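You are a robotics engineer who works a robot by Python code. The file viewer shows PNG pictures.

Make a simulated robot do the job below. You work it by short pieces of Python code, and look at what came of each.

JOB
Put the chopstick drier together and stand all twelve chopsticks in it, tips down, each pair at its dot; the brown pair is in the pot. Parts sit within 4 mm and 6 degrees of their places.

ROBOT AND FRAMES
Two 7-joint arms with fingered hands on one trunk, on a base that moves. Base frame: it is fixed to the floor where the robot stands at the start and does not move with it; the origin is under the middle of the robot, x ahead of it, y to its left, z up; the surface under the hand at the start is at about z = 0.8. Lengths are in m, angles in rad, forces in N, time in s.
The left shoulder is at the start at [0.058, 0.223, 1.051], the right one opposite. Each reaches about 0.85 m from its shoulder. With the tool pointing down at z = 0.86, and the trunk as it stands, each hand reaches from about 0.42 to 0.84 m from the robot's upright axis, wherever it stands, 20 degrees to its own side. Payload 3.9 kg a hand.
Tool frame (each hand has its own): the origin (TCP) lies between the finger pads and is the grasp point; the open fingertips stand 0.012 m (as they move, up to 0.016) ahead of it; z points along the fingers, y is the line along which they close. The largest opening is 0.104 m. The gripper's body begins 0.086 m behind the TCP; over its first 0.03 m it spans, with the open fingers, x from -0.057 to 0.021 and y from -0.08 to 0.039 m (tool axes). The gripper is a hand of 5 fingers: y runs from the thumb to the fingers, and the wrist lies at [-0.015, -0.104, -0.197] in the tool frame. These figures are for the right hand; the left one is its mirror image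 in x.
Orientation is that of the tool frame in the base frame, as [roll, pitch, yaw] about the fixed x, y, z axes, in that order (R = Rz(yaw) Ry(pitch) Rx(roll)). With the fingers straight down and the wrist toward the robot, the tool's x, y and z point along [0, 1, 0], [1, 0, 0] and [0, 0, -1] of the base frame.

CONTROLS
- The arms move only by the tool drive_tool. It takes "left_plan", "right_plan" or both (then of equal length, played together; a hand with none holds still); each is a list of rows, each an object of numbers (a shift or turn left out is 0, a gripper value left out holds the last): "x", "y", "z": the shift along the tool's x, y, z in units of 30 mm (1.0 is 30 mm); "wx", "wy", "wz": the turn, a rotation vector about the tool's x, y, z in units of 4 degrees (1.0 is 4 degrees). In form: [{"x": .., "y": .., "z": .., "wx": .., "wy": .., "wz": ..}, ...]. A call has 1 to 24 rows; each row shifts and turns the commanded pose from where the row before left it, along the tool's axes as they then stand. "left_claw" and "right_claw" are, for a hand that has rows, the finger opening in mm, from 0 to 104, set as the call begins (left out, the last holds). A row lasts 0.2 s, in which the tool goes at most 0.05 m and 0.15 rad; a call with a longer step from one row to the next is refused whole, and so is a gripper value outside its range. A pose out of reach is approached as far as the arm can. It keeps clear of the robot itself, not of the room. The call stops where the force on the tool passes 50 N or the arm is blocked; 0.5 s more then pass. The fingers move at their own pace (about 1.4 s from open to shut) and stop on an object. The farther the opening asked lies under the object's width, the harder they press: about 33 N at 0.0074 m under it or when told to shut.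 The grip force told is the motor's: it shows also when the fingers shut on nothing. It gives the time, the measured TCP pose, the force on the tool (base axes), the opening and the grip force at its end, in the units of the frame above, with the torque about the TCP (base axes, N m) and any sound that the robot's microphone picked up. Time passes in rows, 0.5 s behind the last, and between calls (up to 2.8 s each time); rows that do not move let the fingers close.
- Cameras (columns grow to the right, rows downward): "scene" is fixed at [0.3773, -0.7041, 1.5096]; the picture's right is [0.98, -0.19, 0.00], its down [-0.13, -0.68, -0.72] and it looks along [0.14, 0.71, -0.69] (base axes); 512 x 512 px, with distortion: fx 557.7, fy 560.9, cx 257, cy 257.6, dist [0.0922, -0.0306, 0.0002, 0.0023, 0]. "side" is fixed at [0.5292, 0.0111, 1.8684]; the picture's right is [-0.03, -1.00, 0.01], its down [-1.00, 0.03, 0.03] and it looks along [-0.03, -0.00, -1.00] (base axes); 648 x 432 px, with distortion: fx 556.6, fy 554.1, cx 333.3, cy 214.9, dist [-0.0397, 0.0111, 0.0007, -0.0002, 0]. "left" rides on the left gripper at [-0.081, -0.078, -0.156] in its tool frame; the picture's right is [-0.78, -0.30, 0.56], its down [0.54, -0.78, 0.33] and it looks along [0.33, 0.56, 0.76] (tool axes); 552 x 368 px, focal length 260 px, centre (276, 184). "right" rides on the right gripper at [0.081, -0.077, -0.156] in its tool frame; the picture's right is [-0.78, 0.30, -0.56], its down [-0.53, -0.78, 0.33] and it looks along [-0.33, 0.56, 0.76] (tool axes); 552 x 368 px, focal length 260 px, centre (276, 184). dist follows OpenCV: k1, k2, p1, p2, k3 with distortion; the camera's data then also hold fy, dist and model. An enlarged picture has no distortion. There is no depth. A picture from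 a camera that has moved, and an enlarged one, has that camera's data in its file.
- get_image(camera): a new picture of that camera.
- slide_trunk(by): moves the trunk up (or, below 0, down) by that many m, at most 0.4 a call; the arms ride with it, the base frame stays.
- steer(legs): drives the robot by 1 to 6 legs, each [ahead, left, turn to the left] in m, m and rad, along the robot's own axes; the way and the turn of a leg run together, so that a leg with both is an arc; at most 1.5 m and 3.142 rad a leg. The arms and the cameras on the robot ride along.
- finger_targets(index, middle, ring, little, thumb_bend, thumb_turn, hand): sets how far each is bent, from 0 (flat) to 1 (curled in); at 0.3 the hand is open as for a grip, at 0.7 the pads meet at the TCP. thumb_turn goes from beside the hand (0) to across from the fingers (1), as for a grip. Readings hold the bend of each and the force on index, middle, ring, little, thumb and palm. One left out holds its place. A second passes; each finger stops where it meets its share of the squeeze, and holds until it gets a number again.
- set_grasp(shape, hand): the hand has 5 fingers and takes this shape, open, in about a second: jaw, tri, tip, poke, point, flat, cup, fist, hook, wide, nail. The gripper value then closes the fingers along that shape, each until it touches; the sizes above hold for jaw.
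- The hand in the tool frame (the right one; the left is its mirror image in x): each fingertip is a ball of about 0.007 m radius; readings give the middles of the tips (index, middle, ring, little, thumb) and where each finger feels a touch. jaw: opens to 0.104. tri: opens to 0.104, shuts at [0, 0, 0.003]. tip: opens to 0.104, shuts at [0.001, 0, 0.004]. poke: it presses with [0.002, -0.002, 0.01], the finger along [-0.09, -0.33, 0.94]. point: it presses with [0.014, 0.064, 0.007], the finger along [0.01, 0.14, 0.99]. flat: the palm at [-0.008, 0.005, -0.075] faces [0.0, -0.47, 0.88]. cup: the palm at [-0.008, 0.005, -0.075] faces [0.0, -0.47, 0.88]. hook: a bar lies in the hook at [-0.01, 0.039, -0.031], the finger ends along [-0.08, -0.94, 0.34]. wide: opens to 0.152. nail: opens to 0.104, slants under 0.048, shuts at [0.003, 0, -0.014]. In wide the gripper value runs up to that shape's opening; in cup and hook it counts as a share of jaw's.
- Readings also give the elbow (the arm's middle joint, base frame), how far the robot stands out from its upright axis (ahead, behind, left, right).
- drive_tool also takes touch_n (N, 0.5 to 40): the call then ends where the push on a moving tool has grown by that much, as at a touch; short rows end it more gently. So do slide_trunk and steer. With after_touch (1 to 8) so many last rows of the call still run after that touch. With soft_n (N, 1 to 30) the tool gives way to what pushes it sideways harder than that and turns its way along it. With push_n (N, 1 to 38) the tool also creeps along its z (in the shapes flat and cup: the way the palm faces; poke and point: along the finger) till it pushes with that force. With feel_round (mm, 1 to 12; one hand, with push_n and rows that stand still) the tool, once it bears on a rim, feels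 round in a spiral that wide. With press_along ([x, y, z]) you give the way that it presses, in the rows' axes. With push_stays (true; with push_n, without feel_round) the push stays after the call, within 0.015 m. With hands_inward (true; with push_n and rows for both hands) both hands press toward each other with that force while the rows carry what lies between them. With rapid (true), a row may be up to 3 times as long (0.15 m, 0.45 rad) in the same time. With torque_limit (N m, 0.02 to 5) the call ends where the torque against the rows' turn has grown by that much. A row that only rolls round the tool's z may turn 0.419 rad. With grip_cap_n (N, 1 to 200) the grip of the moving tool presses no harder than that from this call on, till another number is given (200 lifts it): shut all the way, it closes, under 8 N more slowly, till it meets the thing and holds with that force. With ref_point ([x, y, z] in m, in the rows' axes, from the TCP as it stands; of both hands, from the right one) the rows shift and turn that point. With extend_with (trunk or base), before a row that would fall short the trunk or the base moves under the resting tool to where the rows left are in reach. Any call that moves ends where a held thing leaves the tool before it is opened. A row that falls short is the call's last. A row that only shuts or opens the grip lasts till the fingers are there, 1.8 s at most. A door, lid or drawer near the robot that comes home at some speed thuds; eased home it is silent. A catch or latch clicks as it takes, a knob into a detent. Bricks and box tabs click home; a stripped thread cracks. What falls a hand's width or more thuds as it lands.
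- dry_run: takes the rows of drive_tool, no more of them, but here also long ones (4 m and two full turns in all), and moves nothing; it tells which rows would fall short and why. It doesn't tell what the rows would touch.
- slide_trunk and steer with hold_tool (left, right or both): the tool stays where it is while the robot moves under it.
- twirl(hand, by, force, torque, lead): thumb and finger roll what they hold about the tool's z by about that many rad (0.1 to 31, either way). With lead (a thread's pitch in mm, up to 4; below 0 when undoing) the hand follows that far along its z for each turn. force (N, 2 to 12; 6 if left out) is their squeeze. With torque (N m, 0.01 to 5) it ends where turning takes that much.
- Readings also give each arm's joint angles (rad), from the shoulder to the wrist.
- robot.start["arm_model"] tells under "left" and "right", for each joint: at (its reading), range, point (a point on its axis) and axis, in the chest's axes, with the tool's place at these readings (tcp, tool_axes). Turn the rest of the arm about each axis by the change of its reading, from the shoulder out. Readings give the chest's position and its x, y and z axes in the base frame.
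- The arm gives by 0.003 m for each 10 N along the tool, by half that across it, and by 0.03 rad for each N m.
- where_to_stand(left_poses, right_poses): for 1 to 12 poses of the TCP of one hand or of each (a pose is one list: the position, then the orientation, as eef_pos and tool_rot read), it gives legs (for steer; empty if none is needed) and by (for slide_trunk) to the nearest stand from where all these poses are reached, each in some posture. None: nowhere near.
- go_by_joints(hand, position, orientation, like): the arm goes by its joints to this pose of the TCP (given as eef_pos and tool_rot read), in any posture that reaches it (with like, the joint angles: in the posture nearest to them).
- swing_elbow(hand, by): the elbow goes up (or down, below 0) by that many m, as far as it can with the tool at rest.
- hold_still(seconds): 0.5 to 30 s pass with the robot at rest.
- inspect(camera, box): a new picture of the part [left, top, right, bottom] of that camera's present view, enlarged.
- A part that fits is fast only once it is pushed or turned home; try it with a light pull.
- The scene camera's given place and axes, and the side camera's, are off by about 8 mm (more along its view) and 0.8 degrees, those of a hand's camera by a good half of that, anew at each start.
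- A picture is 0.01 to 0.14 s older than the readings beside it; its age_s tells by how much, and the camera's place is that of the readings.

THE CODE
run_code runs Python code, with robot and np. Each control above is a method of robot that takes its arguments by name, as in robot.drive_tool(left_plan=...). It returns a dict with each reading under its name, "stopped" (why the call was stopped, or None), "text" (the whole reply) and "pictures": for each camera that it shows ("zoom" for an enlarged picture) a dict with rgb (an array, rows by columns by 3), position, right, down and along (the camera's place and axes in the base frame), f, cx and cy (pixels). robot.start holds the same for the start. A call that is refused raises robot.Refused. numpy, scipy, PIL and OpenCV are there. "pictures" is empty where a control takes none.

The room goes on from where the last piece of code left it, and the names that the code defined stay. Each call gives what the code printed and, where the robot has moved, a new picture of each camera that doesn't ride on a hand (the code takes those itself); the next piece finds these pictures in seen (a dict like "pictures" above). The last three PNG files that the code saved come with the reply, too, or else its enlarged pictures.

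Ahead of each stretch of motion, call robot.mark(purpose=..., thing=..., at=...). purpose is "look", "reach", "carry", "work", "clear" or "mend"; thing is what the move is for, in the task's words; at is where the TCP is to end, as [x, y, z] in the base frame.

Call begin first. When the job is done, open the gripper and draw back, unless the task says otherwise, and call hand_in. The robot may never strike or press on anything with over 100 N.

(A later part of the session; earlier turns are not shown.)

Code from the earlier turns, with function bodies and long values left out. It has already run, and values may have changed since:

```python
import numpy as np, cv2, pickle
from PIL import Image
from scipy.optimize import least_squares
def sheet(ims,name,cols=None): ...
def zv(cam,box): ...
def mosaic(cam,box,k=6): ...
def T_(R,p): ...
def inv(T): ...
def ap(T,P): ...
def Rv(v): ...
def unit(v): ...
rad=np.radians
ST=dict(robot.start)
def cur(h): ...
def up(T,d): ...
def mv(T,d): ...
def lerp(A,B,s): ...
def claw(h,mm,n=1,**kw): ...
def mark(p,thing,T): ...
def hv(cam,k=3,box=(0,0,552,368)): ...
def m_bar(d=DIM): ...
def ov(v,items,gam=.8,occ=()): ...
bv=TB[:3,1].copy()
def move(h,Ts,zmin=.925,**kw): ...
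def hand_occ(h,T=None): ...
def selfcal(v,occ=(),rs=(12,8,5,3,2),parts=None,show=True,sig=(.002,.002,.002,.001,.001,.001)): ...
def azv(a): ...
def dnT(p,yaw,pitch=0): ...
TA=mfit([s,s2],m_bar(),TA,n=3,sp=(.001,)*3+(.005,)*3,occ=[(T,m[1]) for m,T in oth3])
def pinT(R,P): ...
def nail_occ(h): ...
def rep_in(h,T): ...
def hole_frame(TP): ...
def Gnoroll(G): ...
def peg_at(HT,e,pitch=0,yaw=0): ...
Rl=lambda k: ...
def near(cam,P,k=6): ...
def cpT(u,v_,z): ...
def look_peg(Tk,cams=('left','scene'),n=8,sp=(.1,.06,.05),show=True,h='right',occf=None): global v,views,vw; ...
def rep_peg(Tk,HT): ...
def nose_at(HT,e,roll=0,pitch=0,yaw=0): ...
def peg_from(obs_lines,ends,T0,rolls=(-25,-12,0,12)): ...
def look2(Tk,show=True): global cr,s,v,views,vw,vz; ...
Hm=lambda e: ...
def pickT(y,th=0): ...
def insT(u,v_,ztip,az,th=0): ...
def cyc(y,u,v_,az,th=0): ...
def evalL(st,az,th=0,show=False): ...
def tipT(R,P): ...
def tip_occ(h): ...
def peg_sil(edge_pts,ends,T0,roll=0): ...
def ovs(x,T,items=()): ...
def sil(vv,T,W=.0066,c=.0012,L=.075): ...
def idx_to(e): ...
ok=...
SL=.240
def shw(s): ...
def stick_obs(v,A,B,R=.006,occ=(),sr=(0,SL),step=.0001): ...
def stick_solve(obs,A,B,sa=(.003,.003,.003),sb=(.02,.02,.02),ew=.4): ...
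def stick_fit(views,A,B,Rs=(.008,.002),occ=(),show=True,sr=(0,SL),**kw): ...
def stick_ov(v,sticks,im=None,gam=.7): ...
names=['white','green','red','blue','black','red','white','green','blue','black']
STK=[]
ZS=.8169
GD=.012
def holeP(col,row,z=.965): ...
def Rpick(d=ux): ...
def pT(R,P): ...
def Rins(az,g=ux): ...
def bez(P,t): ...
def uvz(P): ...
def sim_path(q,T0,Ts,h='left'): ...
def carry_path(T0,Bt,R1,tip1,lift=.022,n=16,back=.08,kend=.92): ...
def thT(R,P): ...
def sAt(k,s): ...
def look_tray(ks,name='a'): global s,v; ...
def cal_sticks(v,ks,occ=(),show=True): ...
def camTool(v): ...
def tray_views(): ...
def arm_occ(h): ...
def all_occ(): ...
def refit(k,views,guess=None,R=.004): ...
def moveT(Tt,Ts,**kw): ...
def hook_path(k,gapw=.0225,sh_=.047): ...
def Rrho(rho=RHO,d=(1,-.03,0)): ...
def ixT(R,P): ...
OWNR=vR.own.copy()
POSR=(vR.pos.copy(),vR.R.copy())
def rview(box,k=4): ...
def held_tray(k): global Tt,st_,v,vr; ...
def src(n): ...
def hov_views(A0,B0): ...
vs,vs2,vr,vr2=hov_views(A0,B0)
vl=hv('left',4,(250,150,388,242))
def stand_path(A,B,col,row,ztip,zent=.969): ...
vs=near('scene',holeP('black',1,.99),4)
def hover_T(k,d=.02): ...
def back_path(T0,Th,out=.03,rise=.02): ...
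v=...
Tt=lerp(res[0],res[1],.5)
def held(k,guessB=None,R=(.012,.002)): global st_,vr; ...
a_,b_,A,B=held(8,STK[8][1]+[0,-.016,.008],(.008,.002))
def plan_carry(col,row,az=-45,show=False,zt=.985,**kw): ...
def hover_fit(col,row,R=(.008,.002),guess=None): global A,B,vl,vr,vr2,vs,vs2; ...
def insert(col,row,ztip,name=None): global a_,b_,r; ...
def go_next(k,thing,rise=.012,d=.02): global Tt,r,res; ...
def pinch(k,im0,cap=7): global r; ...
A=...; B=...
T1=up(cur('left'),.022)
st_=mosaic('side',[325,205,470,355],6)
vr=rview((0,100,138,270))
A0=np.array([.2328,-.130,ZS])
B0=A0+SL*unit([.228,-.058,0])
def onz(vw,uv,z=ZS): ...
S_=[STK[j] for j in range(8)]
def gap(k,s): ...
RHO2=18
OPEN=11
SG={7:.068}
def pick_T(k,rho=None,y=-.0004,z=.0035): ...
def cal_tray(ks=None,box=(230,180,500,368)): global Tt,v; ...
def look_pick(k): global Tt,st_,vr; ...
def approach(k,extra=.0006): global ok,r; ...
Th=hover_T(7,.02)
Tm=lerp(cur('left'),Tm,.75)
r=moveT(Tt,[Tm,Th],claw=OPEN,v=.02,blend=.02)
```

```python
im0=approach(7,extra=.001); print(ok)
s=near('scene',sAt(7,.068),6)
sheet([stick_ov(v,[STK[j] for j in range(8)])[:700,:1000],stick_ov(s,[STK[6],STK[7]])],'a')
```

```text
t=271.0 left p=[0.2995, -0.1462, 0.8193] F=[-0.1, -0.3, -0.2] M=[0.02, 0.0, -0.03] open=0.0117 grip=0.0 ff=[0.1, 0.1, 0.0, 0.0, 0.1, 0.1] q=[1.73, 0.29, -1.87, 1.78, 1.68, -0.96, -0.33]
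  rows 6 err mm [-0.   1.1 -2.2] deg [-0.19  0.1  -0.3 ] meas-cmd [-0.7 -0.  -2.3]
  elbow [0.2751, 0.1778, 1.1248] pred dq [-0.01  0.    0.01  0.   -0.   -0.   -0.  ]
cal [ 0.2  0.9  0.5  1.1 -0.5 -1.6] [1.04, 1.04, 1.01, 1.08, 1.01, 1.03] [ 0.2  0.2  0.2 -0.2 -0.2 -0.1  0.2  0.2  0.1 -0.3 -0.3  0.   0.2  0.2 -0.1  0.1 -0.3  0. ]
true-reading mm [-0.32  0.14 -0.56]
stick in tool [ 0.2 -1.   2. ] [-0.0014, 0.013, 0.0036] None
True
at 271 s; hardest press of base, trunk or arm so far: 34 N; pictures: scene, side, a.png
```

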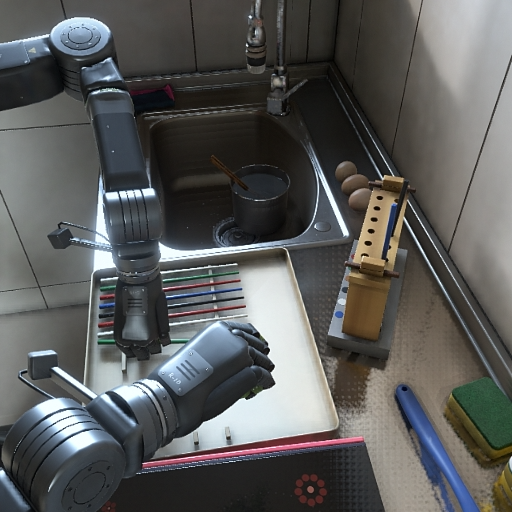

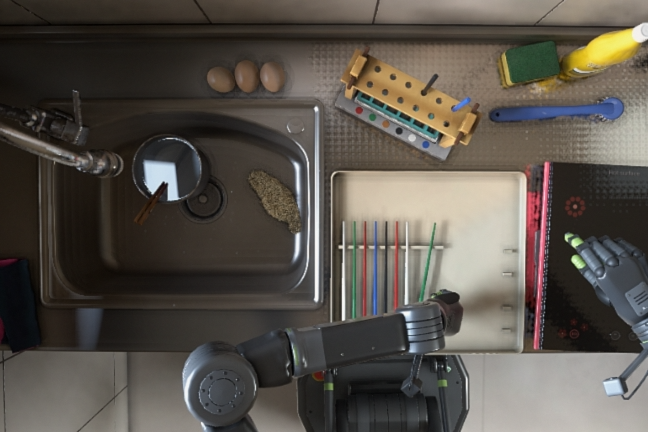

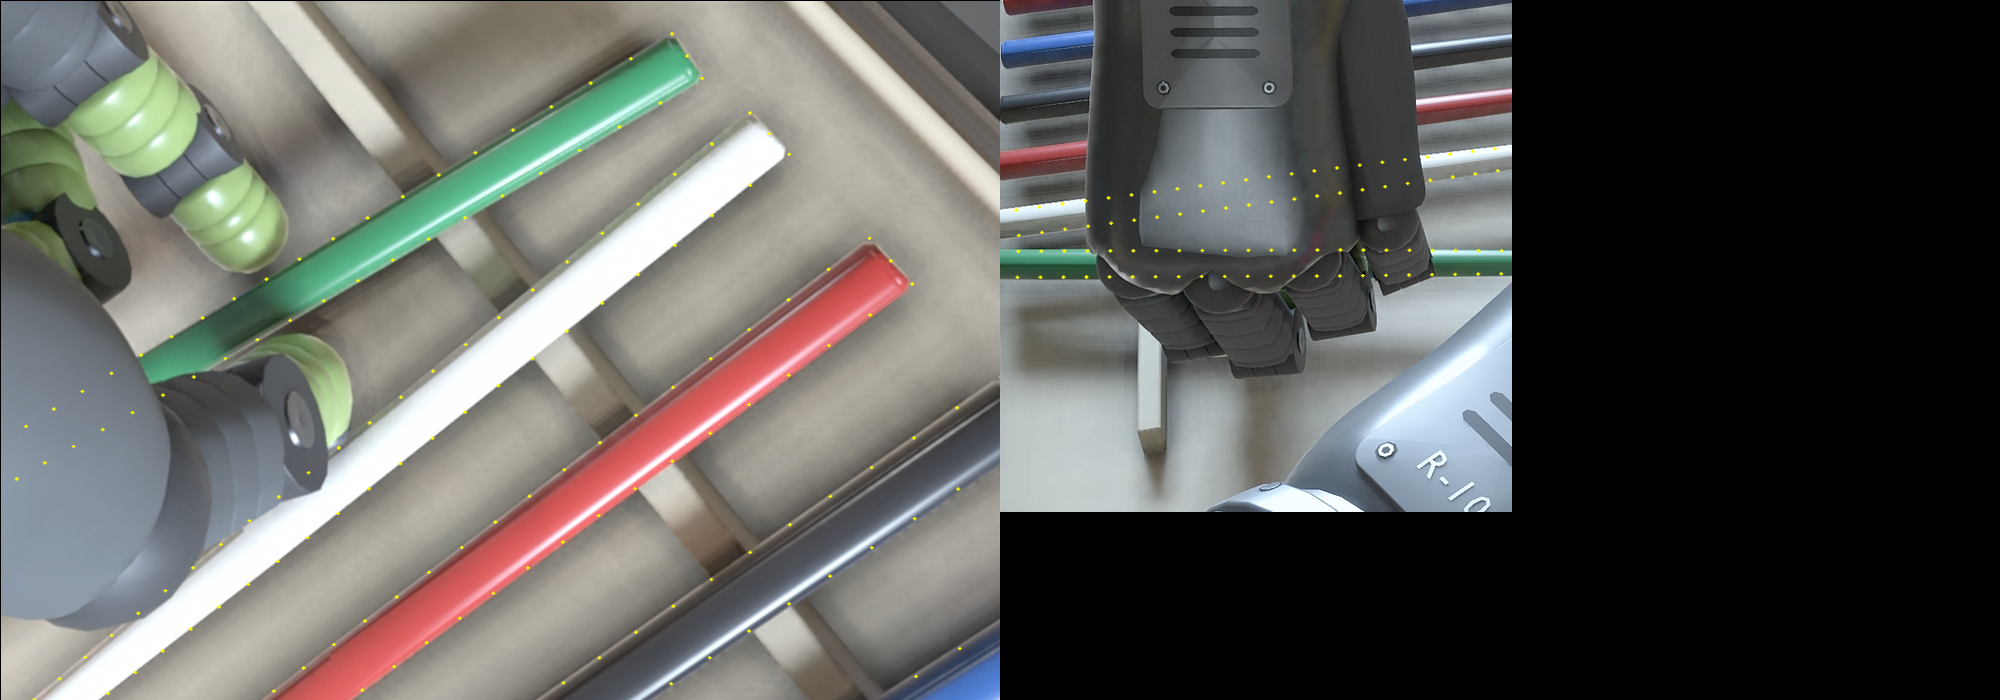

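```python
def pinch(k,cap=7):
    global r,a_,b_,A,B,st_,vr
    r=claw('left',0,grip_cap_n=cap); print(ST['left_fingertips'][0],ST['left_fingertips'][4],r.get('left_touch'))
    cal_tray(list(range(k)) or [0])
    a_,b_,A,B=held(k,None,(.008,.002))
    S_=[STK[j] for j in range(k)]+[(A,B)]
    Image.fromarray(stick_ov(v,S_)[:700,:1000]).save('a.png'); sheet([stick_ov(st_,S_),stick_ov(vr,S_)],'b')
pinch(7)
```

```text
t=272.2 left p=[0.2995, -0.1464, 0.8194] F=[-0.4, 0.0, 0.2] M=[-0.03, -0.01, 0.0] open=0.0054 grip=7.4 ff=[6.2, 0.1, 0.0, 0.0, 6.2, 0.0] q=[1.73, 0.29, -1.87, 1.78, 1.68, -0.96, -0.33]
[-0.0016, 0.0086, 0.0039] [-0.0008, -0.0081, 0.0028] [[-0.001, 0.004, 0.0036], None, None, None, [-0.0002, -0.0021, 0.0029]]
cal [-0.   0.9  0.1  1.2 -0.2 -1. ] [1.01, 1.04, 1.01, 1.09, 0.95] [ 0.2  0.2  0.2 -0.3 -0.3 -0.1  0.2  0.1  0.1 -0.3 -0.3  0.1  0.1  0.1 -0. ]
true-reading mm [-0.09  0.34 -1.15]
stick A [ 0.2327 -0.1308  0.819 ] B [ 0.4662 -0.186   0.8183] [('side', 1.02, 'B', (116, 237)), ('right', 1.07, 'B', (161, 237)), ('left', 0.98, 'A', (2, 65))] res [ 0.2  0.   0.1 -0.   0.  -0.2  0.1 -0.2  0.  -0. ]
in hand: top [-68.4  -1.8  -0.1] tip [171.4   5.4  -2.1] at x=0 [ 0.   0.3 -0.7] yaw/pitch deg [ 1.7 -0.5]
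at 272 s; hardest press of base, trunk or arm so far: 34 N; pictures: scene, side, a.png, b.png
```

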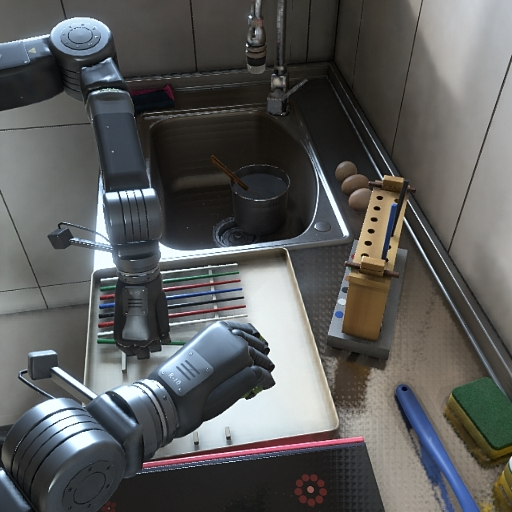

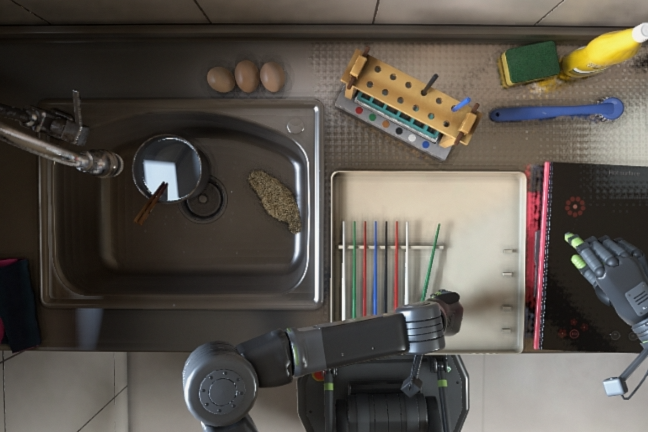

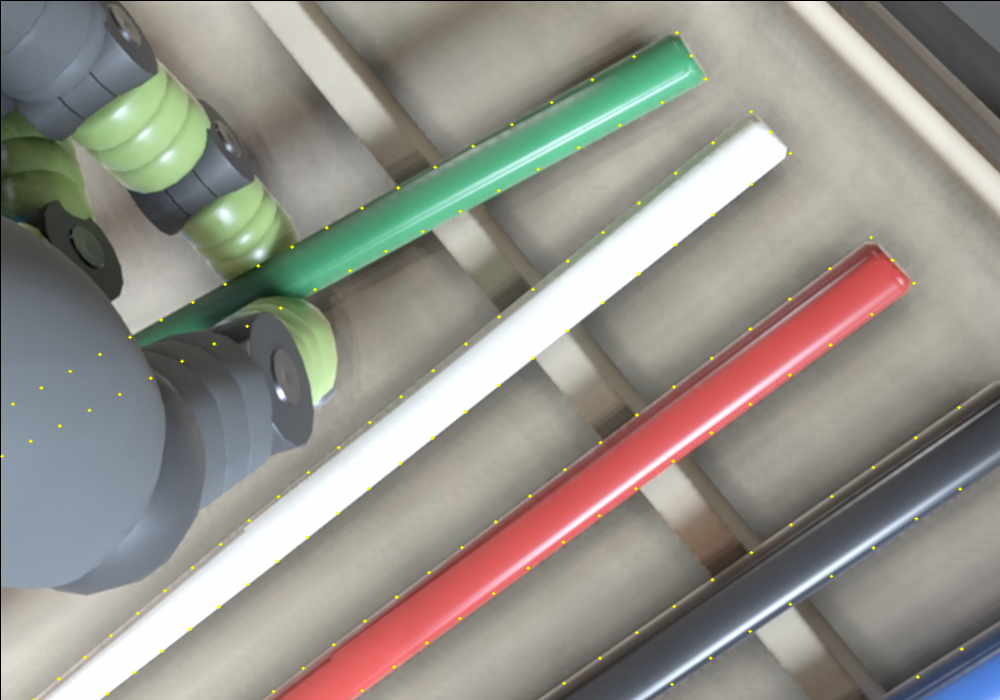

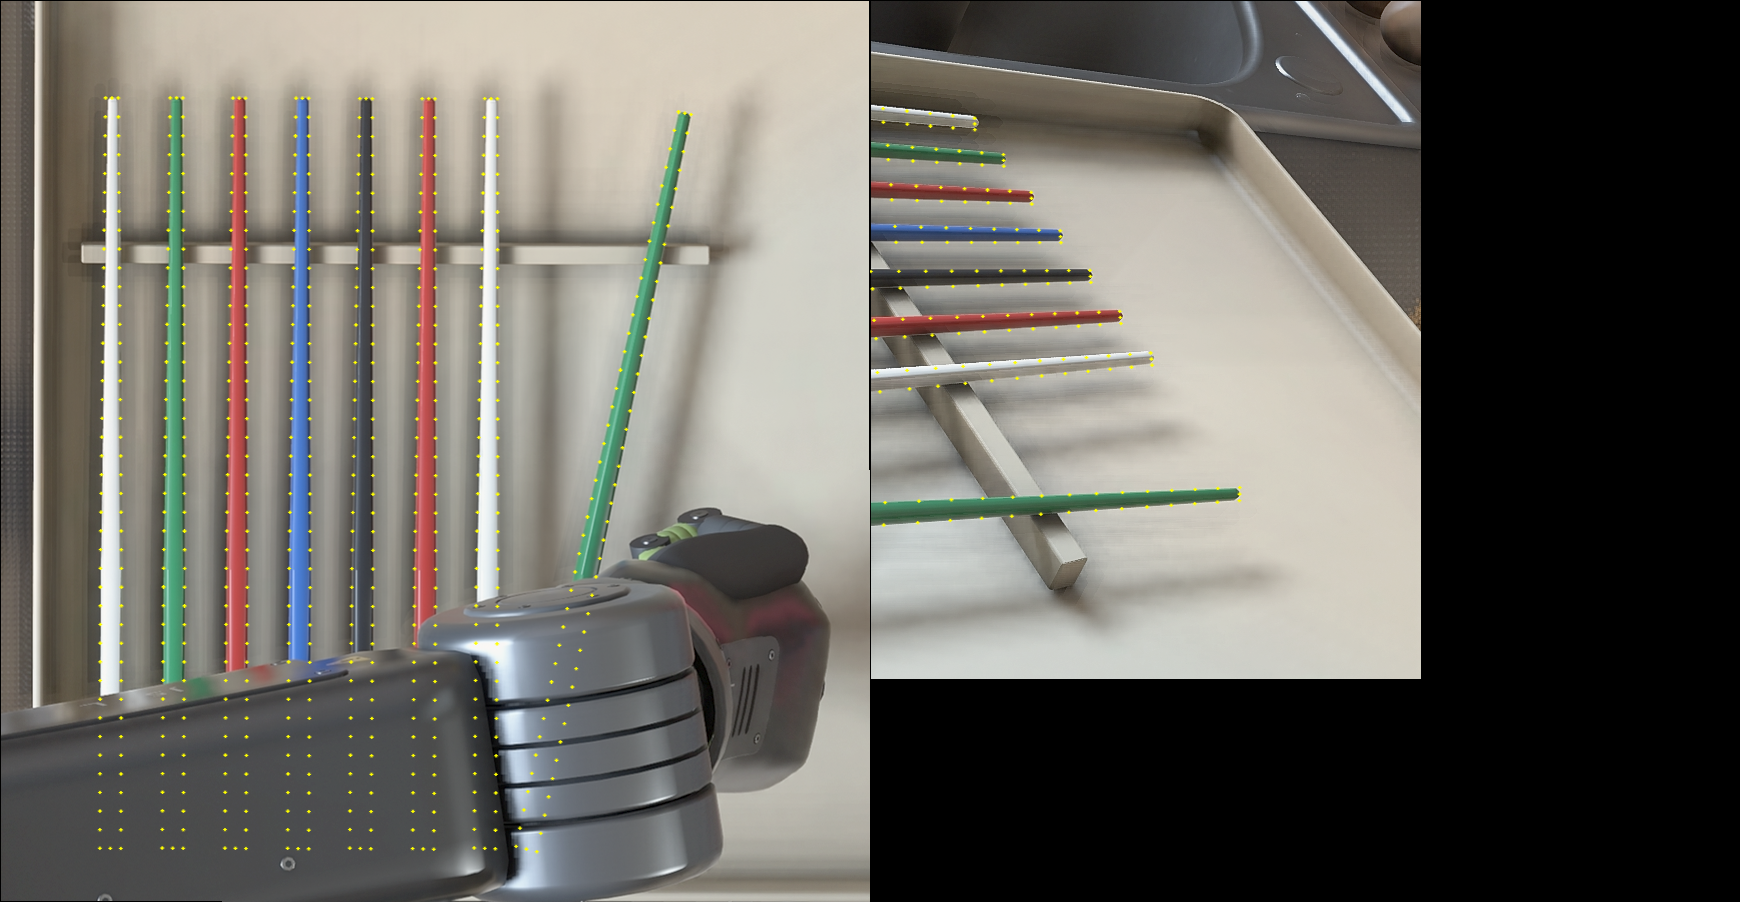

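```python
def plan_carry(col,row,az=-45,show=False,zt=.985,zend=.826,droop=0,short=0,**kw):
    global a_,b_
    pp=a_+(b_-a_)*(-a_[0]/(b_-a_)[0]); Rd=Rv([0,-rad(droop),0]); a2,b2=pp+Rd@(a_-pp),pp+Rd@(b_-pp)
    g=unit(b2-a2); R1=Rins(az,g); P=carry_path(cur('left'),b2,R1,holeP(col,row,zt)-short*bv,**kw)
    o=sim_path(np.array(ST['left_joint angles']),cur('left'),P+[T_(R1,holeP(col,row,zend)-R1@b2)]); print('az',az,'margin,elbow,err',o[1:],o[0].round(2))
    if show:
        for T in P: print(T[:3,3].round(3),ap(T,b2).round(3),uvz(ap(T,b2)).round(3))
    return P,a2,b2
for az in (-30,-35,-40): P,a2,b2=plan_carry('green',1,az,az==-35,zend=.85,droop=2)
print(b_,b2)
```

```text
az -30 margin,elbow,err (np.float64(0.0), np.float64(1.128), np.float64(0.0039)) [ 1.9  -0.08 -2.57  1.    0.41 -0.91 -2.38]
az -35 margin,elbow,err (np.float64(0.37), np.float64(0.947), np.float64(0.0005)) [ 1.08  0.   -0.66  1.03 -0.57 -0.69  2.63]
[ 0.3   -0.146  0.841] [ 0.467 -0.184  0.836] [[ 0.161 -0.159  0.836]]
[ 0.298 -0.151  0.861] [ 0.469 -0.164  0.853] [[ 0.143 -0.167  0.853]]
[ 0.304 -0.152  0.883] [ 0.475 -0.141  0.869] [[ 0.12  -0.173  0.869]]
[ 0.317 -0.152  0.908] [ 0.484 -0.118  0.884] [[ 0.095 -0.176  0.884]]
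[ 0.337 -0.149  0.935] [ 0.496 -0.095  0.899] [[ 0.069 -0.176  0.899]]
[ 0.363 -0.145  0.964] [ 0.51  -0.073  0.913] [[ 0.043 -0.174  0.913]]
[ 0.393 -0.139  0.993] [ 0.527 -0.055  0.926] [[ 0.019 -0.168  0.926]]
[ 0.428 -0.133  1.022] [ 0.545 -0.041  0.938] [[-0.002 -0.159  0.938]]
[ 0.465 -0.128  1.05 ] [ 0.565 -0.032  0.949] [[-0.019 -0.146  0.949]]
[ 0.504 -0.122  1.077] [ 0.585 -0.029  0.958] [[-0.032 -0.13   0.958]]
[ 0.543 -0.118  1.101] [ 0.606 -0.031  0.967] [[-0.04  -0.11   0.967]]
[ 0.581 -0.113  1.121] [ 0.627 -0.038  0.974] [[-0.044 -0.089  0.974]]
[ 0.617 -0.108  1.138] [ 0.647 -0.049  0.979] [[-0.044 -0.066  0.979]]
[ 0.65  -0.102  1.149] [ 0.666 -0.062  0.983] [[-0.042 -0.042  0.983]]
[ 0.679 -0.092  1.156] [ 0.684 -0.075  0.986] [[-0.039 -0.02   0.986]]
[ 0.701 -0.083  1.158] [ 0.701 -0.083  0.986] [[-0.04  -0.002  0.986]]
[ 0.716 -0.089  1.157] [ 0.715 -0.088  0.985] [[-0.042  0.013  0.985]]
az -40 margin,elbow,err (np.float64(0.43), np.float64(0.948), np.float64(0.0006)) [ 1.09  0.05 -0.68  1.05 -0.44 -0.6   2.57]
[ 0.1714  0.0054 -0.0021] [0.1714 0.0054 0.0039]
at 272 s; hardest press of base, trunk or arm so far: 34 N; pictures: none, as the robot has not moved
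```

```python
for az in (-30,-36,-40):
    P,a2,b2=plan_carry('green',1,az,False,zend=.85,droop=2); q=np.array(ST['left_joint angles']); T0=cur('left')
    for i,T in enumerate(P):
        q,m,z,e=sim_path(q,T0,[T]); T0=T
        if i%2==0: print('  ',i,q.round(2),m,z)
```

```text
az -30 margin,elbow,err (np.float64(0.0), np.float64(1.128), np.float64(0.0039)) [ 1.9  -0.08 -2.57  1.    0.41 -0.91 -2.38]
   0 [ 1.76  0.29 -1.85  1.79  1.72 -0.99 -0.33] 0.69 1.128
   2 [ 1.87  0.11 -1.84  1.61  1.83 -1.31 -0.63] 0.51 1.159
   4 [ 1.97 -0.05 -1.88  1.41  1.83 -1.58 -1.  ] 0.36 1.192
   6 [ 2.05 -0.14 -1.97  1.24  1.71 -1.73 -1.43] 0.26 1.218
   8 [ 2.12 -0.17 -2.09  1.17  1.51 -1.71 -1.86] 0.23 1.238
   10 [ 2.18 -0.13 -2.22  1.18  1.28 -1.53 -2.19] 0.24 1.255
   12 [ 2.22 -0.06 -2.36  1.22  1.03 -1.26 -2.42] 0.2 1.27
   14 [ 2.23 -0.02 -2.49  1.2   0.73 -0.96 -2.53] 0.08 1.275
   16 [ 2.16 -0.05 -2.52  1.05  0.64 -0.8  -2.59] 0.04 1.256
az -36 margin,elbow,err (np.float64(0.38), np.float64(0.947), np.float64(0.0005)) [ 1.08  0.01 -0.66  1.03 -0.54 -0.67  2.62]
   0 [ 1.76  0.29 -1.85  1.79  1.72 -0.99 -0.33] 0.69 1.128
   2 [ 1.75  0.49 -1.77  1.91  1.71 -0.79 -0.1 ] 0.6 1.136
   4 [ 1.73  0.67 -1.69  1.96  1.71 -0.59  0.11] 0.56 1.129
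   6 [ 1.72  0.77 -1.66  1.93  1.62 -0.38  0.42] 0.56 1.127
   8 [ 1.62  0.78 -1.5   1.85  1.13 -0.31  1.1 ] 0.62 1.106
   10 [ 1.36  0.64 -1.11  1.73  0.65 -0.51  1.59] 0.72 1.042
   12 [ 1.25  0.39 -0.85  1.55  0.26 -0.71  1.91] 0.79 1.002
   14 [ 1.24  0.13 -0.68  1.31 -0.12 -0.86  2.22] 0.53 0.992
   16 [ 1.3   0.01 -0.64  1.09 -0.26 -0.84  2.37] 0.42 1.003
az -40 margin,elbow,err (np.float64(0.43), np.float64(0.948), np.float64(0.0006)) [ 1.09  0.05 -0.68  1.05 -0.44 -0.6   2.57]
   0 [ 1.76  0.29 -1.85  1.79  1.72 -0.99 -0.33] 0.69 1.128
   2 [ 1.75  0.49 -1.76  1.9   1.74 -0.8  -0.12] 0.61 1.136
   4 [ 1.73  0.66 -1.68  1.94  1.76 -0.62  0.06] 0.57 1.129
   6 [ 1.72  0.76 -1.64  1.9   1.74 -0.42  0.3 ] 0.58 1.126
   8 [ 1.75  0.78 -1.65  1.82  1.37 -0.23  0.94] 0.65 1.133
   10 [ 1.45  0.67 -1.21  1.7   0.78 -0.42  1.55] 0.75 1.065
   12 [ 1.3   0.44 -0.92  1.53  0.38 -0.64  1.9 ] 0.84 1.018
   14 [ 1.27  0.19 -0.73  1.31 -0.   -0.81  2.21] 0.59 1.002
   16 [ 1.32  0.07 -0.68  1.1  -0.14 -0.79  2.34] 0.47 1.008
at 272 s; hardest press of base, trunk or arm so far: 34 N; pictures: none, as the robot has not moved
```

```python
from scipy.ndimage import map_coordinates, gaussian_filter
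BOXS=[300,90,470,260]
def refviews(): return [zv('scene',BOXS),rview((150,0,334,123),3),rview((150,100,334,223),3)]
def find_held(ref):
    now=refviews(); T=cur('left'); pp=a_+(b_-a_)*(-a_[0]/(b_-a_)[0]); L=np.linalg.norm(b_-pp); D=[]
    for x,y in zip(ref,now):
        a=gaussian_filter(x.rgb.astype(float),(1,1,0)); b=gaussian_filter(y.rgb.astype(float),(1,1,0)); a*=np.median(b,(0,1))/np.median(a,(0,1))
        d=np.linalg.norm(a-b,axis=2); D.append(d/(d+25))
    best=(-1,); ss=np.linspace(.35,.98,30); n0=T[:3,1]
    for pi in np.arange(-12,22,.4):
        for ya in np.arange(-5,8,.4):
            g=unit([1,np.tan(rad(ya)),np.tan(rad(pi))]); P=ap(T,pp+np.outer(ss*L,g)); sc=0
            for vw,d in zip(now,D):
                uv=vw.proj(P); ok=(uv[:,0]>0)&(uv[:,0]<d.shape[1]-1)&(uv[:,1]>0)&(uv[:,1]<d.shape[0]-1)
                if ok.any(): sc+=map_coordinates(d,[uv[ok,1],uv[ok,0]],order=1).sum()
            if sc>best[0]: best=(sc,pi,ya,g)
    print('found pitch,yaw',np.round(best[:3],1)); g=best[3]; B0=ap(T,pp+L*g)
    return B0-SL*(T[:3,:3]@g),B0
def carry(col,row,az,**kw):
    global r,REF
    P,a2,b2=plan_carry(col,row,az,**kw); o=sim_path(np.array(ST['left_joint angles']),cur('left'),P); assert o[1]>.15 and o[3]<.002 and o[0][6]>0
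    REF=refviews(); mark('carry',col+' chopstick',P[-1])
    r=move('left',P,blend=.02)
    hover_fit(col,row,R=(.005,.002),guess=find_held(REF))
    Ti=inv(cur('left')); a2,b2=ap(Ti,A),ap(Ti,B); g=unit(b2-a2); print('in hand',(a2*1000).round(1),(b2*1000).round(1),np.degrees(g[1:]).round(1))
carry('green',1,-36,zend=.85,droop=1)
```

```text
az -36 margin,elbow,err (np.float64(0.39), np.float64(0.942), np.float64(0.0005)) [ 1.06 -0.01 -0.61  1.03 -0.59 -0.64  2.61]
t=278.5 left p=[0.7154, -0.089, 1.1558] F=[-0.3, -0.8, -0.5] M=[0.02, 0.01, 0.02] open=0.0049 grip=7.1 ff=[6.0, 0.0, 0.0, 0.0, 5.9, 0.0] q=[1.27, -0.01, -0.58, 1.09, -0.3, -0.82, 2.35]
  rows 27 err mm [-0.3 -0.3 -0.7] deg [ 0.16  0.01 -0.16] meas-cmd [-0.3 -0.3 -0.7]
  elbow [0.2671, 0.0898, 1.0091] pred dq [-0.01 -0.    0.01  0.   -0.01  0.01 -0.01]
found pitch,yaw [39.   2.8  2.2]
stick A [ 0.7166 -0.0884  1.2246] B [ 0.7183 -0.0919  0.9846] [('scene', 0.72, '', (147, 237)), ('scene', 0.81, '', (24, 218)), ('right', 0.99, 'B', (183, 237)), ('right', 0.9, 'B', (21, 237))] res [ 0.2 -0.4 -0.2  0.3  0.  -0.  -0.   0.  -0.  -0.  -0. ]
tip uvz [[-39.9  17.8 984.6]] top [[ -42.1   14.6 1224.6]] hole [[-41.8  13.3 965. ]] tip moved [-3.  -1.2  0.2] rcal [ 0.2  0.2 -0.  -0.1  0.   0.8]
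in hand [-68.8  -0.8  -0.2] [171.1   4.1   5.9] [1.2 1.5]
at 279 s; hardest press of base, trunk or arm so far: 34 N; pictures: scene, side, a.png
```

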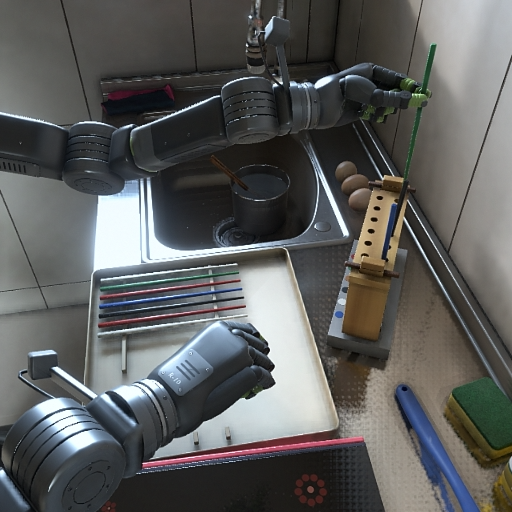

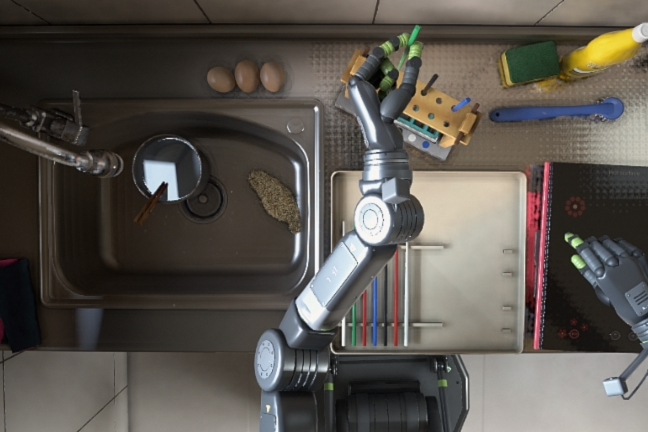

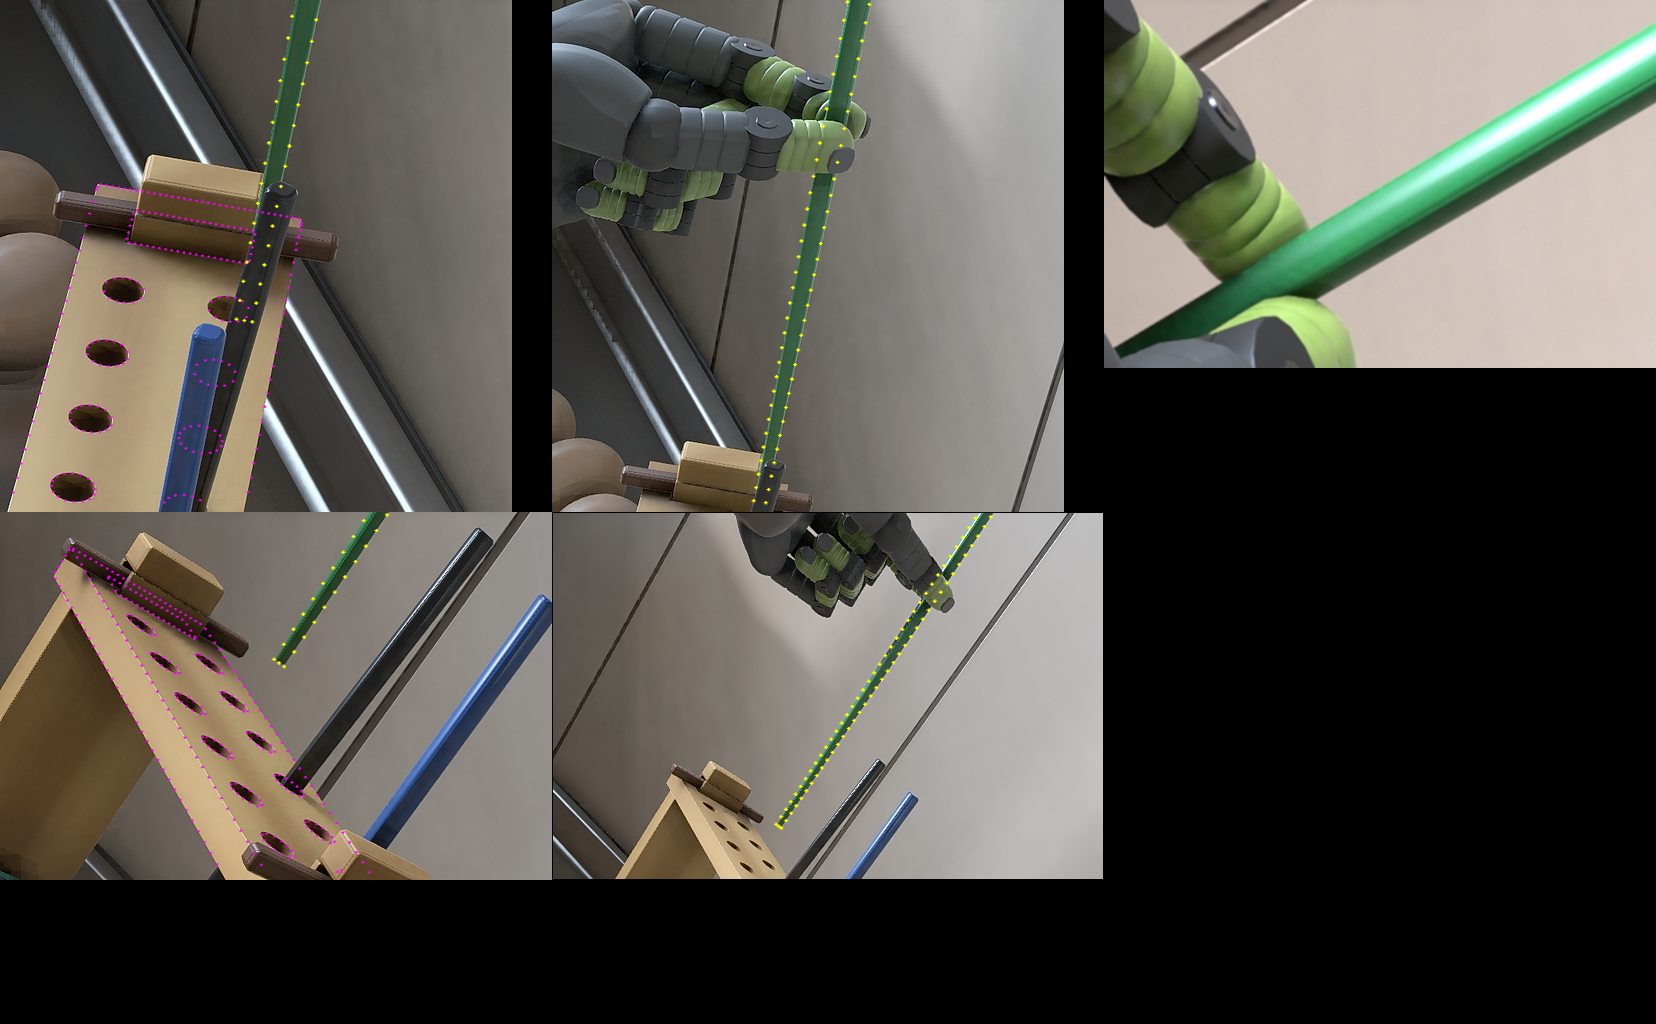

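```python
print(POSR[0])
def hover_fit(col,row,R=(.008,.002),guess=None):
    global A,B,vs,vs2,vr,vr2,vl,vo
    A0,B0=guess or (ap(cur('left'),a_),ap(cur('left'),b_))
    vs,vs2,vr,vr2=hov_views(A0,B0); vo=near('side',(A0+B0)/2,6)
    selfcal(vr,[],rs=(5,3,2),parts=[(m_bar(),TA)],show=False,sig=(.001,.001,.001,.0007,.0007,.0007)); vr2.own=vr.own.copy()
    oc=[tip_occ('left'),hand_occ('left')]+[(T_(np.eye(3),holeP(c,r_,.965)),[(np.array([-.006,-.006,0]),np.array([.006,.006,.1]))]) for c,r_ in DONE]
    A,B=stick_fit([vs,vs2,vr,vr2],A0,B0,Rs=R,occ=oc,sa=(.003,)*3,sb=(.012,)*3); u0=uvz(B)
    A,B=stick_fit([vs,vs2,vr,vr2,vo],A,B,Rs=(.002,),occ=oc,sa=(.003,)*3,sb=(.012,)*3)
    print('tip uvz',(u0*1000).round(1),(uvz(B)*1000).round(1),'top',(uvz(A)*1000).round(1),'hole',(uvz(holeP(col,row))*1000).round(1),'rcal',((vr.own-OWNR)*1000).round(1))
    PB=[(m_bar(),TA)]
    sheet([stick_ov(vs,[(A,B)],ov(vs,PB)),stick_ov(vs2,[(A,B)]),stick_ov(vo,[(A,B)]),stick_ov(vr,[(A,B)],ov(vr,PB)),stick_ov(vr2,[(A,B)])],'a',3)
DONE=[('black',1),('blue',1)]
hover_fit('green',1,R=(.003,.002),guess=(A,B))
```

```text
[ 0.2573 -0.374   1.0914]
stick A [ 0.717  -0.0882  1.2247] B [ 0.7179 -0.0921  0.9847] [('scene', 0.9, '', (149, 192)), ('scene', 0.87, '', (26, 192)), ('right', 0.99, 'B', (183, 237)), ('right', 0.89, 'B', (21, 237))] res [ 0.1 -0.3 -0.   0.2  0.  -0.  -0.   0.  -0.  -0.  -0. ]
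stick A [ 0.7172 -0.088   1.2247] B [ 0.718  -0.092   0.9847] [('scene', 0.9, '', (149, 192)), ('scene', 0.87, '', (26, 192)), ('right', 0.99, 'B', (183, 237)), ('right', 0.89, 'B', (21, 237)), ('side', 0.86, 'A', (2, 189))] res [ 0.1 -0.3  0.1  0.2 -0.  -0.   0.  -0.  -0.   0.1 -0.   0.1 -0.3  0. ]
tip uvz [[-39.6  17.6 984.7]] [[-39.7  17.6 984.7]] top [[ -42.8   14.9 1224.7]] hole [[-41.8  13.3 965. ]] rcal [ 0.2  0.2 -0.1 -0.   0.1  0.8]
at 279 s; hardest press of base, trunk or arm so far: 34 N; pictures: a.png
```

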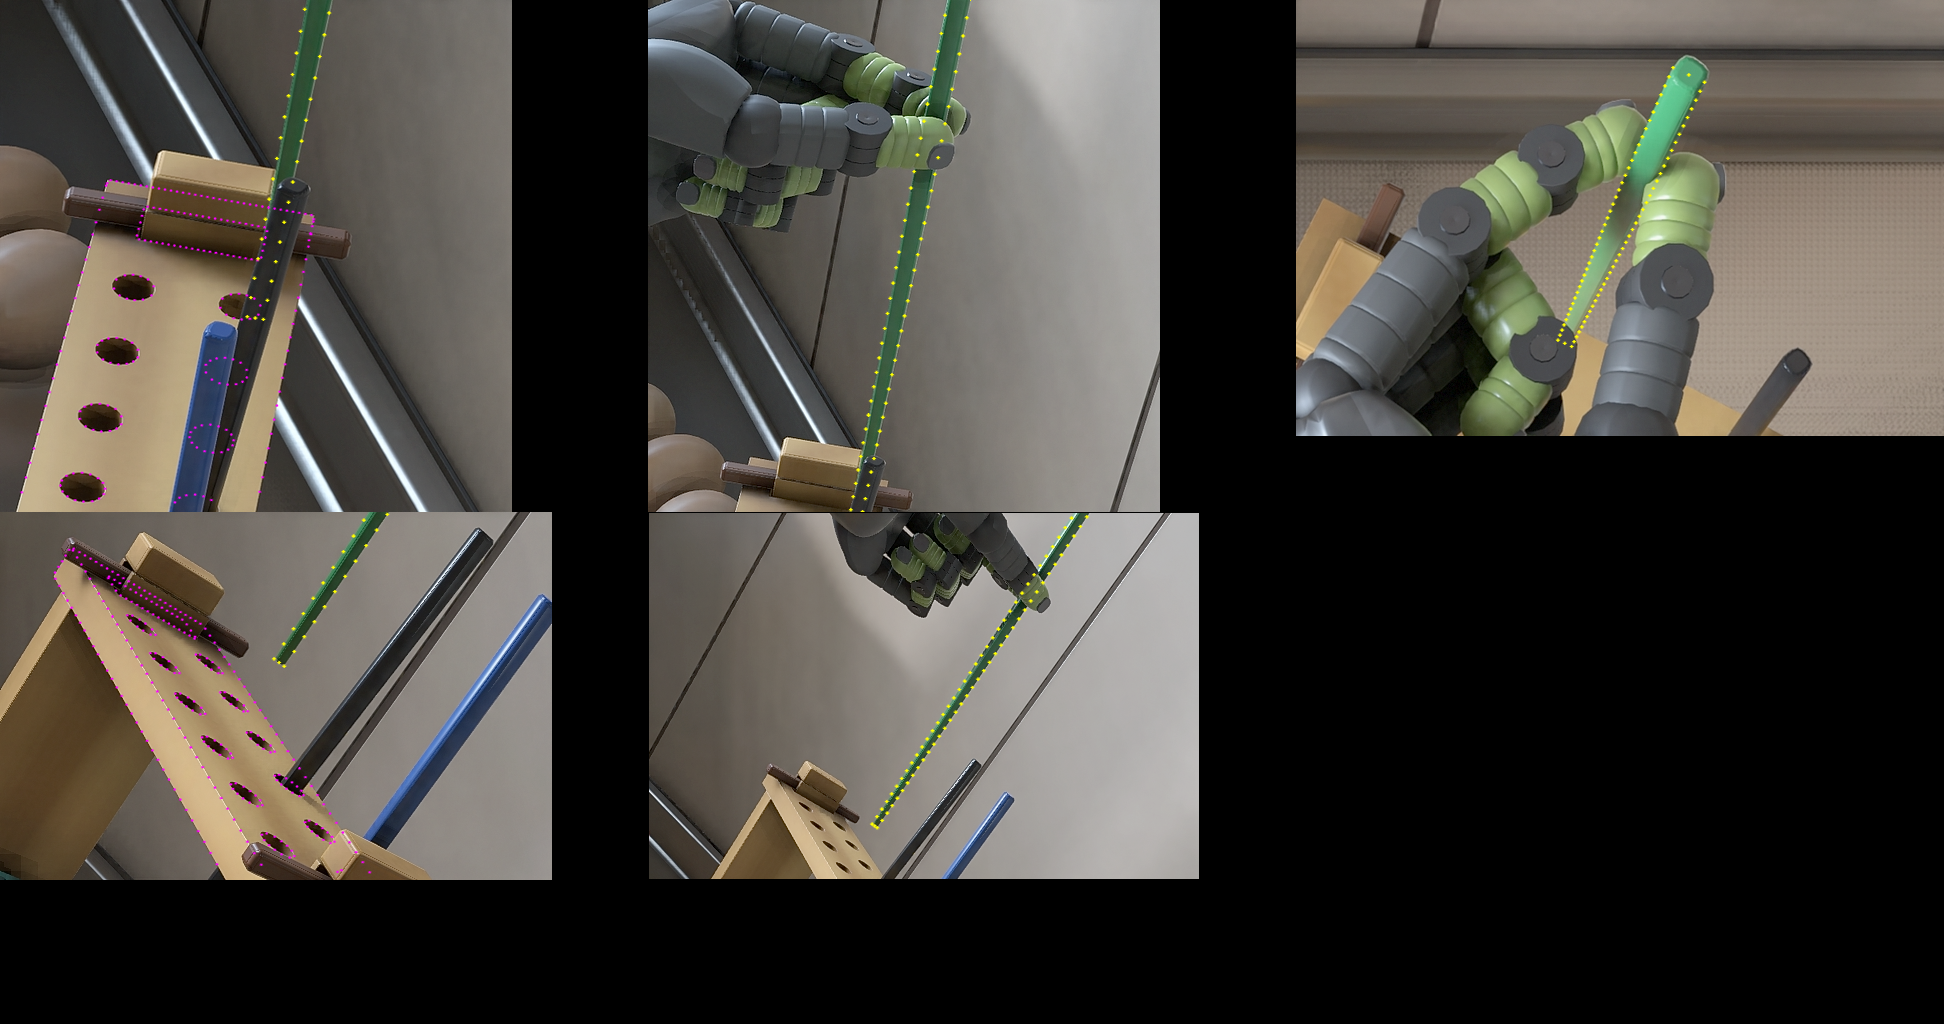

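```python
insert('green',1,.851)
```

```text
turn deg 1.5 shift mm [-2.7  3.9]
(np.float64(0.39), np.float64(0.942), np.float64(0.0003))
t=284.4 left p=[0.7143, -0.0891, 1.0235] F=[0.2, -1.2, 0.2] M=[0.0, 0.02, -0.01] open=0.0028 grip=7.3 ff=[6.2, 0.1, 0.1, 0.0, 6.1, 0.0] q=[1.06, -0.01, -0.61, 1.04, -0.56, -0.65, 2.56]
  rows 14 err mm [ 0.5 -0.8  1.4] deg [-0.03 -0.05  0.03] meas-cmd [ 0.2 -0.7  0.7]
  elbow [0.2349, 0.0928, 0.9428] pred dq [ 0.   -0.    0.    0.    0.01 -0.   -0.01]
[[-41.2, 15.4, 1092.4], [-41.5, 13.2, 852.4]]
at 284 s; hardest press of base, trunk or arm so far: 34 N; pictures: scene, side, a.png
```

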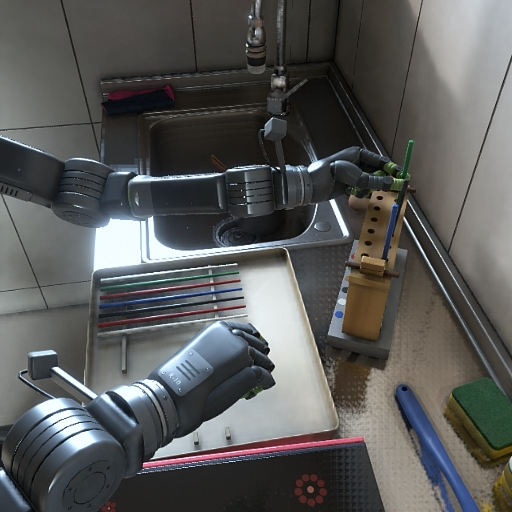

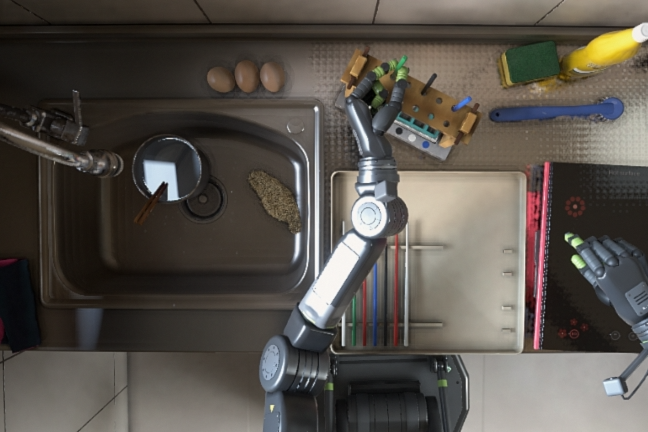

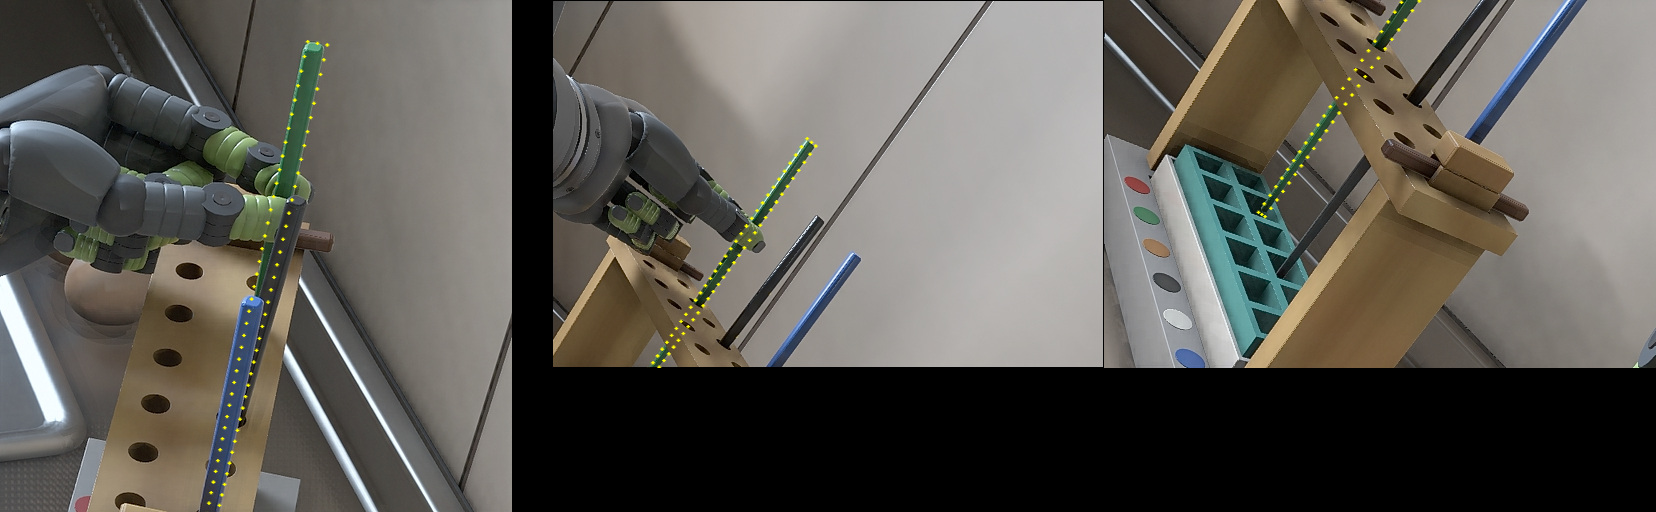

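```python
THC=np.array([0,-.014,.0029]); SS=.055
def thumb_T(k,Y,Z,s=SS):
    d=STK[k][1]-STK[k][0]; R=Rrho(RHO2,d); right=unit(np.cross(d,[0,0,1])); P=sAt(k,s)+Y*.001*right; P[2]=ZS+Z*.001
    return T_(R,P-R@THC)
def go_stroke(k,thing,rise=.018):
    global r
    Th=mv(thumb_T(k,-9.3,25),[.0,-.001,.002]); P=back_path(cur('left'),Th,rise=rise)
    o=sim_path(np.array(ST['left_joint angles']),cur('left'),P+[pick_T(k)]); print(o); assert o[1]>.1 and o[2]>.92 and o[3]<.002
    mark('clear',thing,P[0]); claw('left',OPEN)
    mark('reach',names[k]+' chopstick',Th)
    r=move('left',P,blend=.015,zmin=.92)
    look_stroke(k)
def look_stroke(k):
    global Tt,st_
    res=[cal_tray(list(range(k+1))) for i in range(2)]; Tt=lerp(res[0],res[1],.5)
    print('thumb off target',((Tt[:3,3]-thumb_T(k,-9.3,8.6)[:3,3])*1000).round(1),(np.array(ST['left_fingertips'])[[0,4]]*1000).tolist())
    S_=[STK[j] for j in range(k+1)]
    Image.fromarray(stick_ov(v,S_)[:900,:1100]).save('a.png'); sheet([rview((150,30,334,153),3).rgb,near('scene',holeP('black',1,.98),3).rgb],'b')
DONE.append(('green',1))
go_stroke(6,'green chopstick')
```

```text
(array([ 2.3581, -0.1162, -2.5656,  2.0409, -0.409 ,  0.1525,  2.387 ]), np.float64(0.0), np.float64(0.929), np.float64(0.0075))
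Traceback (most recent call last):
  File "code191", line 20, in <module>
    go_stroke(6,'green chopstick')
    ~~~~~~~~~^^^^^^^^^^^^^^^^^^^^^
  File "code191", line 8, in go_stroke
    o=sim_path(np.array(ST['left_joint angles']),cur('left'),P+[pick_T(k)]); print(o); assert o[1]>.1 and o[2]>.92 and o[3]<.002
                                                                                              ^^^^^^^^^^^^^^^^^^^^^^^^^^^^^^^^^^
AssertionError
at 284 s; hardest press of base, trunk or arm so far: 34 N; pictures: none, as the robot has not moved
```

```python
def bump(P,deg,axis=(1,0,0),t0=0.):
    n=len(P); return [T@T_(Rv(np.array(axis,float)*rad(deg)*np.sin(np.pi*max(0,(i/(n-1)-t0)/(1-t0)))),[0,0,0]) for i,T in enumerate(P)]
def qpath(P,q=None,T0=None):
    q=np.array(ST['left_joint angles']) if q is None else q; T0=cur('left') if T0 is None else T0; o=[]
    for T in P:
        q,m,z,e=sim_path(q,T0,[T]); T0=T; o.append(np.r_[q,m,z,e])
    return np.array(o)
Th=mv(thumb_T(6,-9.3,25),[.0,-.001,.002]); P0=back_path(cur('left'),Th,rise=.018)
for ax in ((1,0,0),(0,1,0)):
  for b in (-20,-10,0,10,20):
    o=qpath(bump(P0,b,ax,.1)); print(ax,b,'margin',o[:,7].min(),'elbow',o[:,8].min(),'err',o[:,9].max(),'q5 max',o[:,5].max().round(2),'travel',abs(np.diff(o[:,:7],axis=0)).sum().round(2),o[-1,:7].round(2))
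```

```text
(1, 0, 0) -20 margin 0.0 elbow 0.929 err 0.0126 q5 max 0.33 travel 10.52 [ 2.37 -0.09 -2.57  1.9  -0.23  0.31  2.19]
(1, 0, 0) -10 margin 0.0 elbow 0.929 err 0.0076 q5 max 0.36 travel 11.01 [ 2.37 -0.09 -2.57  1.9  -0.23  0.31  2.19]
(1, 0, 0) 0 margin 0.0 elbow 0.929 err 0.0075 q5 max 0.39 travel 11.15 [ 2.37 -0.09 -2.57  1.9  -0.23  0.31  2.19]
(1, 0, 0) 10 margin 0.0 elbow 0.929 err 0.0142 q5 max 0.42 travel 11.26 [ 2.37 -0.09 -2.57  1.9  -0.23  0.31  2.19]
(1, 0, 0) 20 margin 0.0 elbow 0.929 err 0.0175 q5 max 0.6 travel 11.82 [ 2.37 -0.09 -2.56  1.9  -0.24  0.31  2.19]
(0, 1, 0) -20 margin 0.04 elbow 0.929 err 0.0011 q5 max 0.59 travel 9.43 [ 2.33 -0.04 -2.52  1.9  -0.45  0.33  2.37]
(0, 1, 0) -10 margin 0.0 elbow 0.929 err 0.0024 q5 max 0.45 travel 9.72 [ 2.37 -0.09 -2.57  1.9  -0.23  0.31  2.19]
(0, 1, 0) 0 margin 0.0 elbow 0.929 err 0.0075 q5 max 0.39 travel 11.15 [ 2.37 -0.09 -2.57  1.9  -0.23  0.31  2.19]
(0, 1, 0) 10 margin 0.39 elbow 0.929 err 0.0011 q5 max -0.39 travel 10.11 [ 1.87  0.33 -1.97  1.9   1.7  -0.87 -0.11]
(0, 1, 0) 20 margin 0.39 elbow 0.929 err 0.0011 q5 max -0.6 travel 9.42 [ 1.75  0.37 -1.83  1.9   1.61 -1.   -0.1 ]
at 284 s; hardest press of base, trunk or arm so far: 34 N; pictures: none, as the robot has not moved
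```

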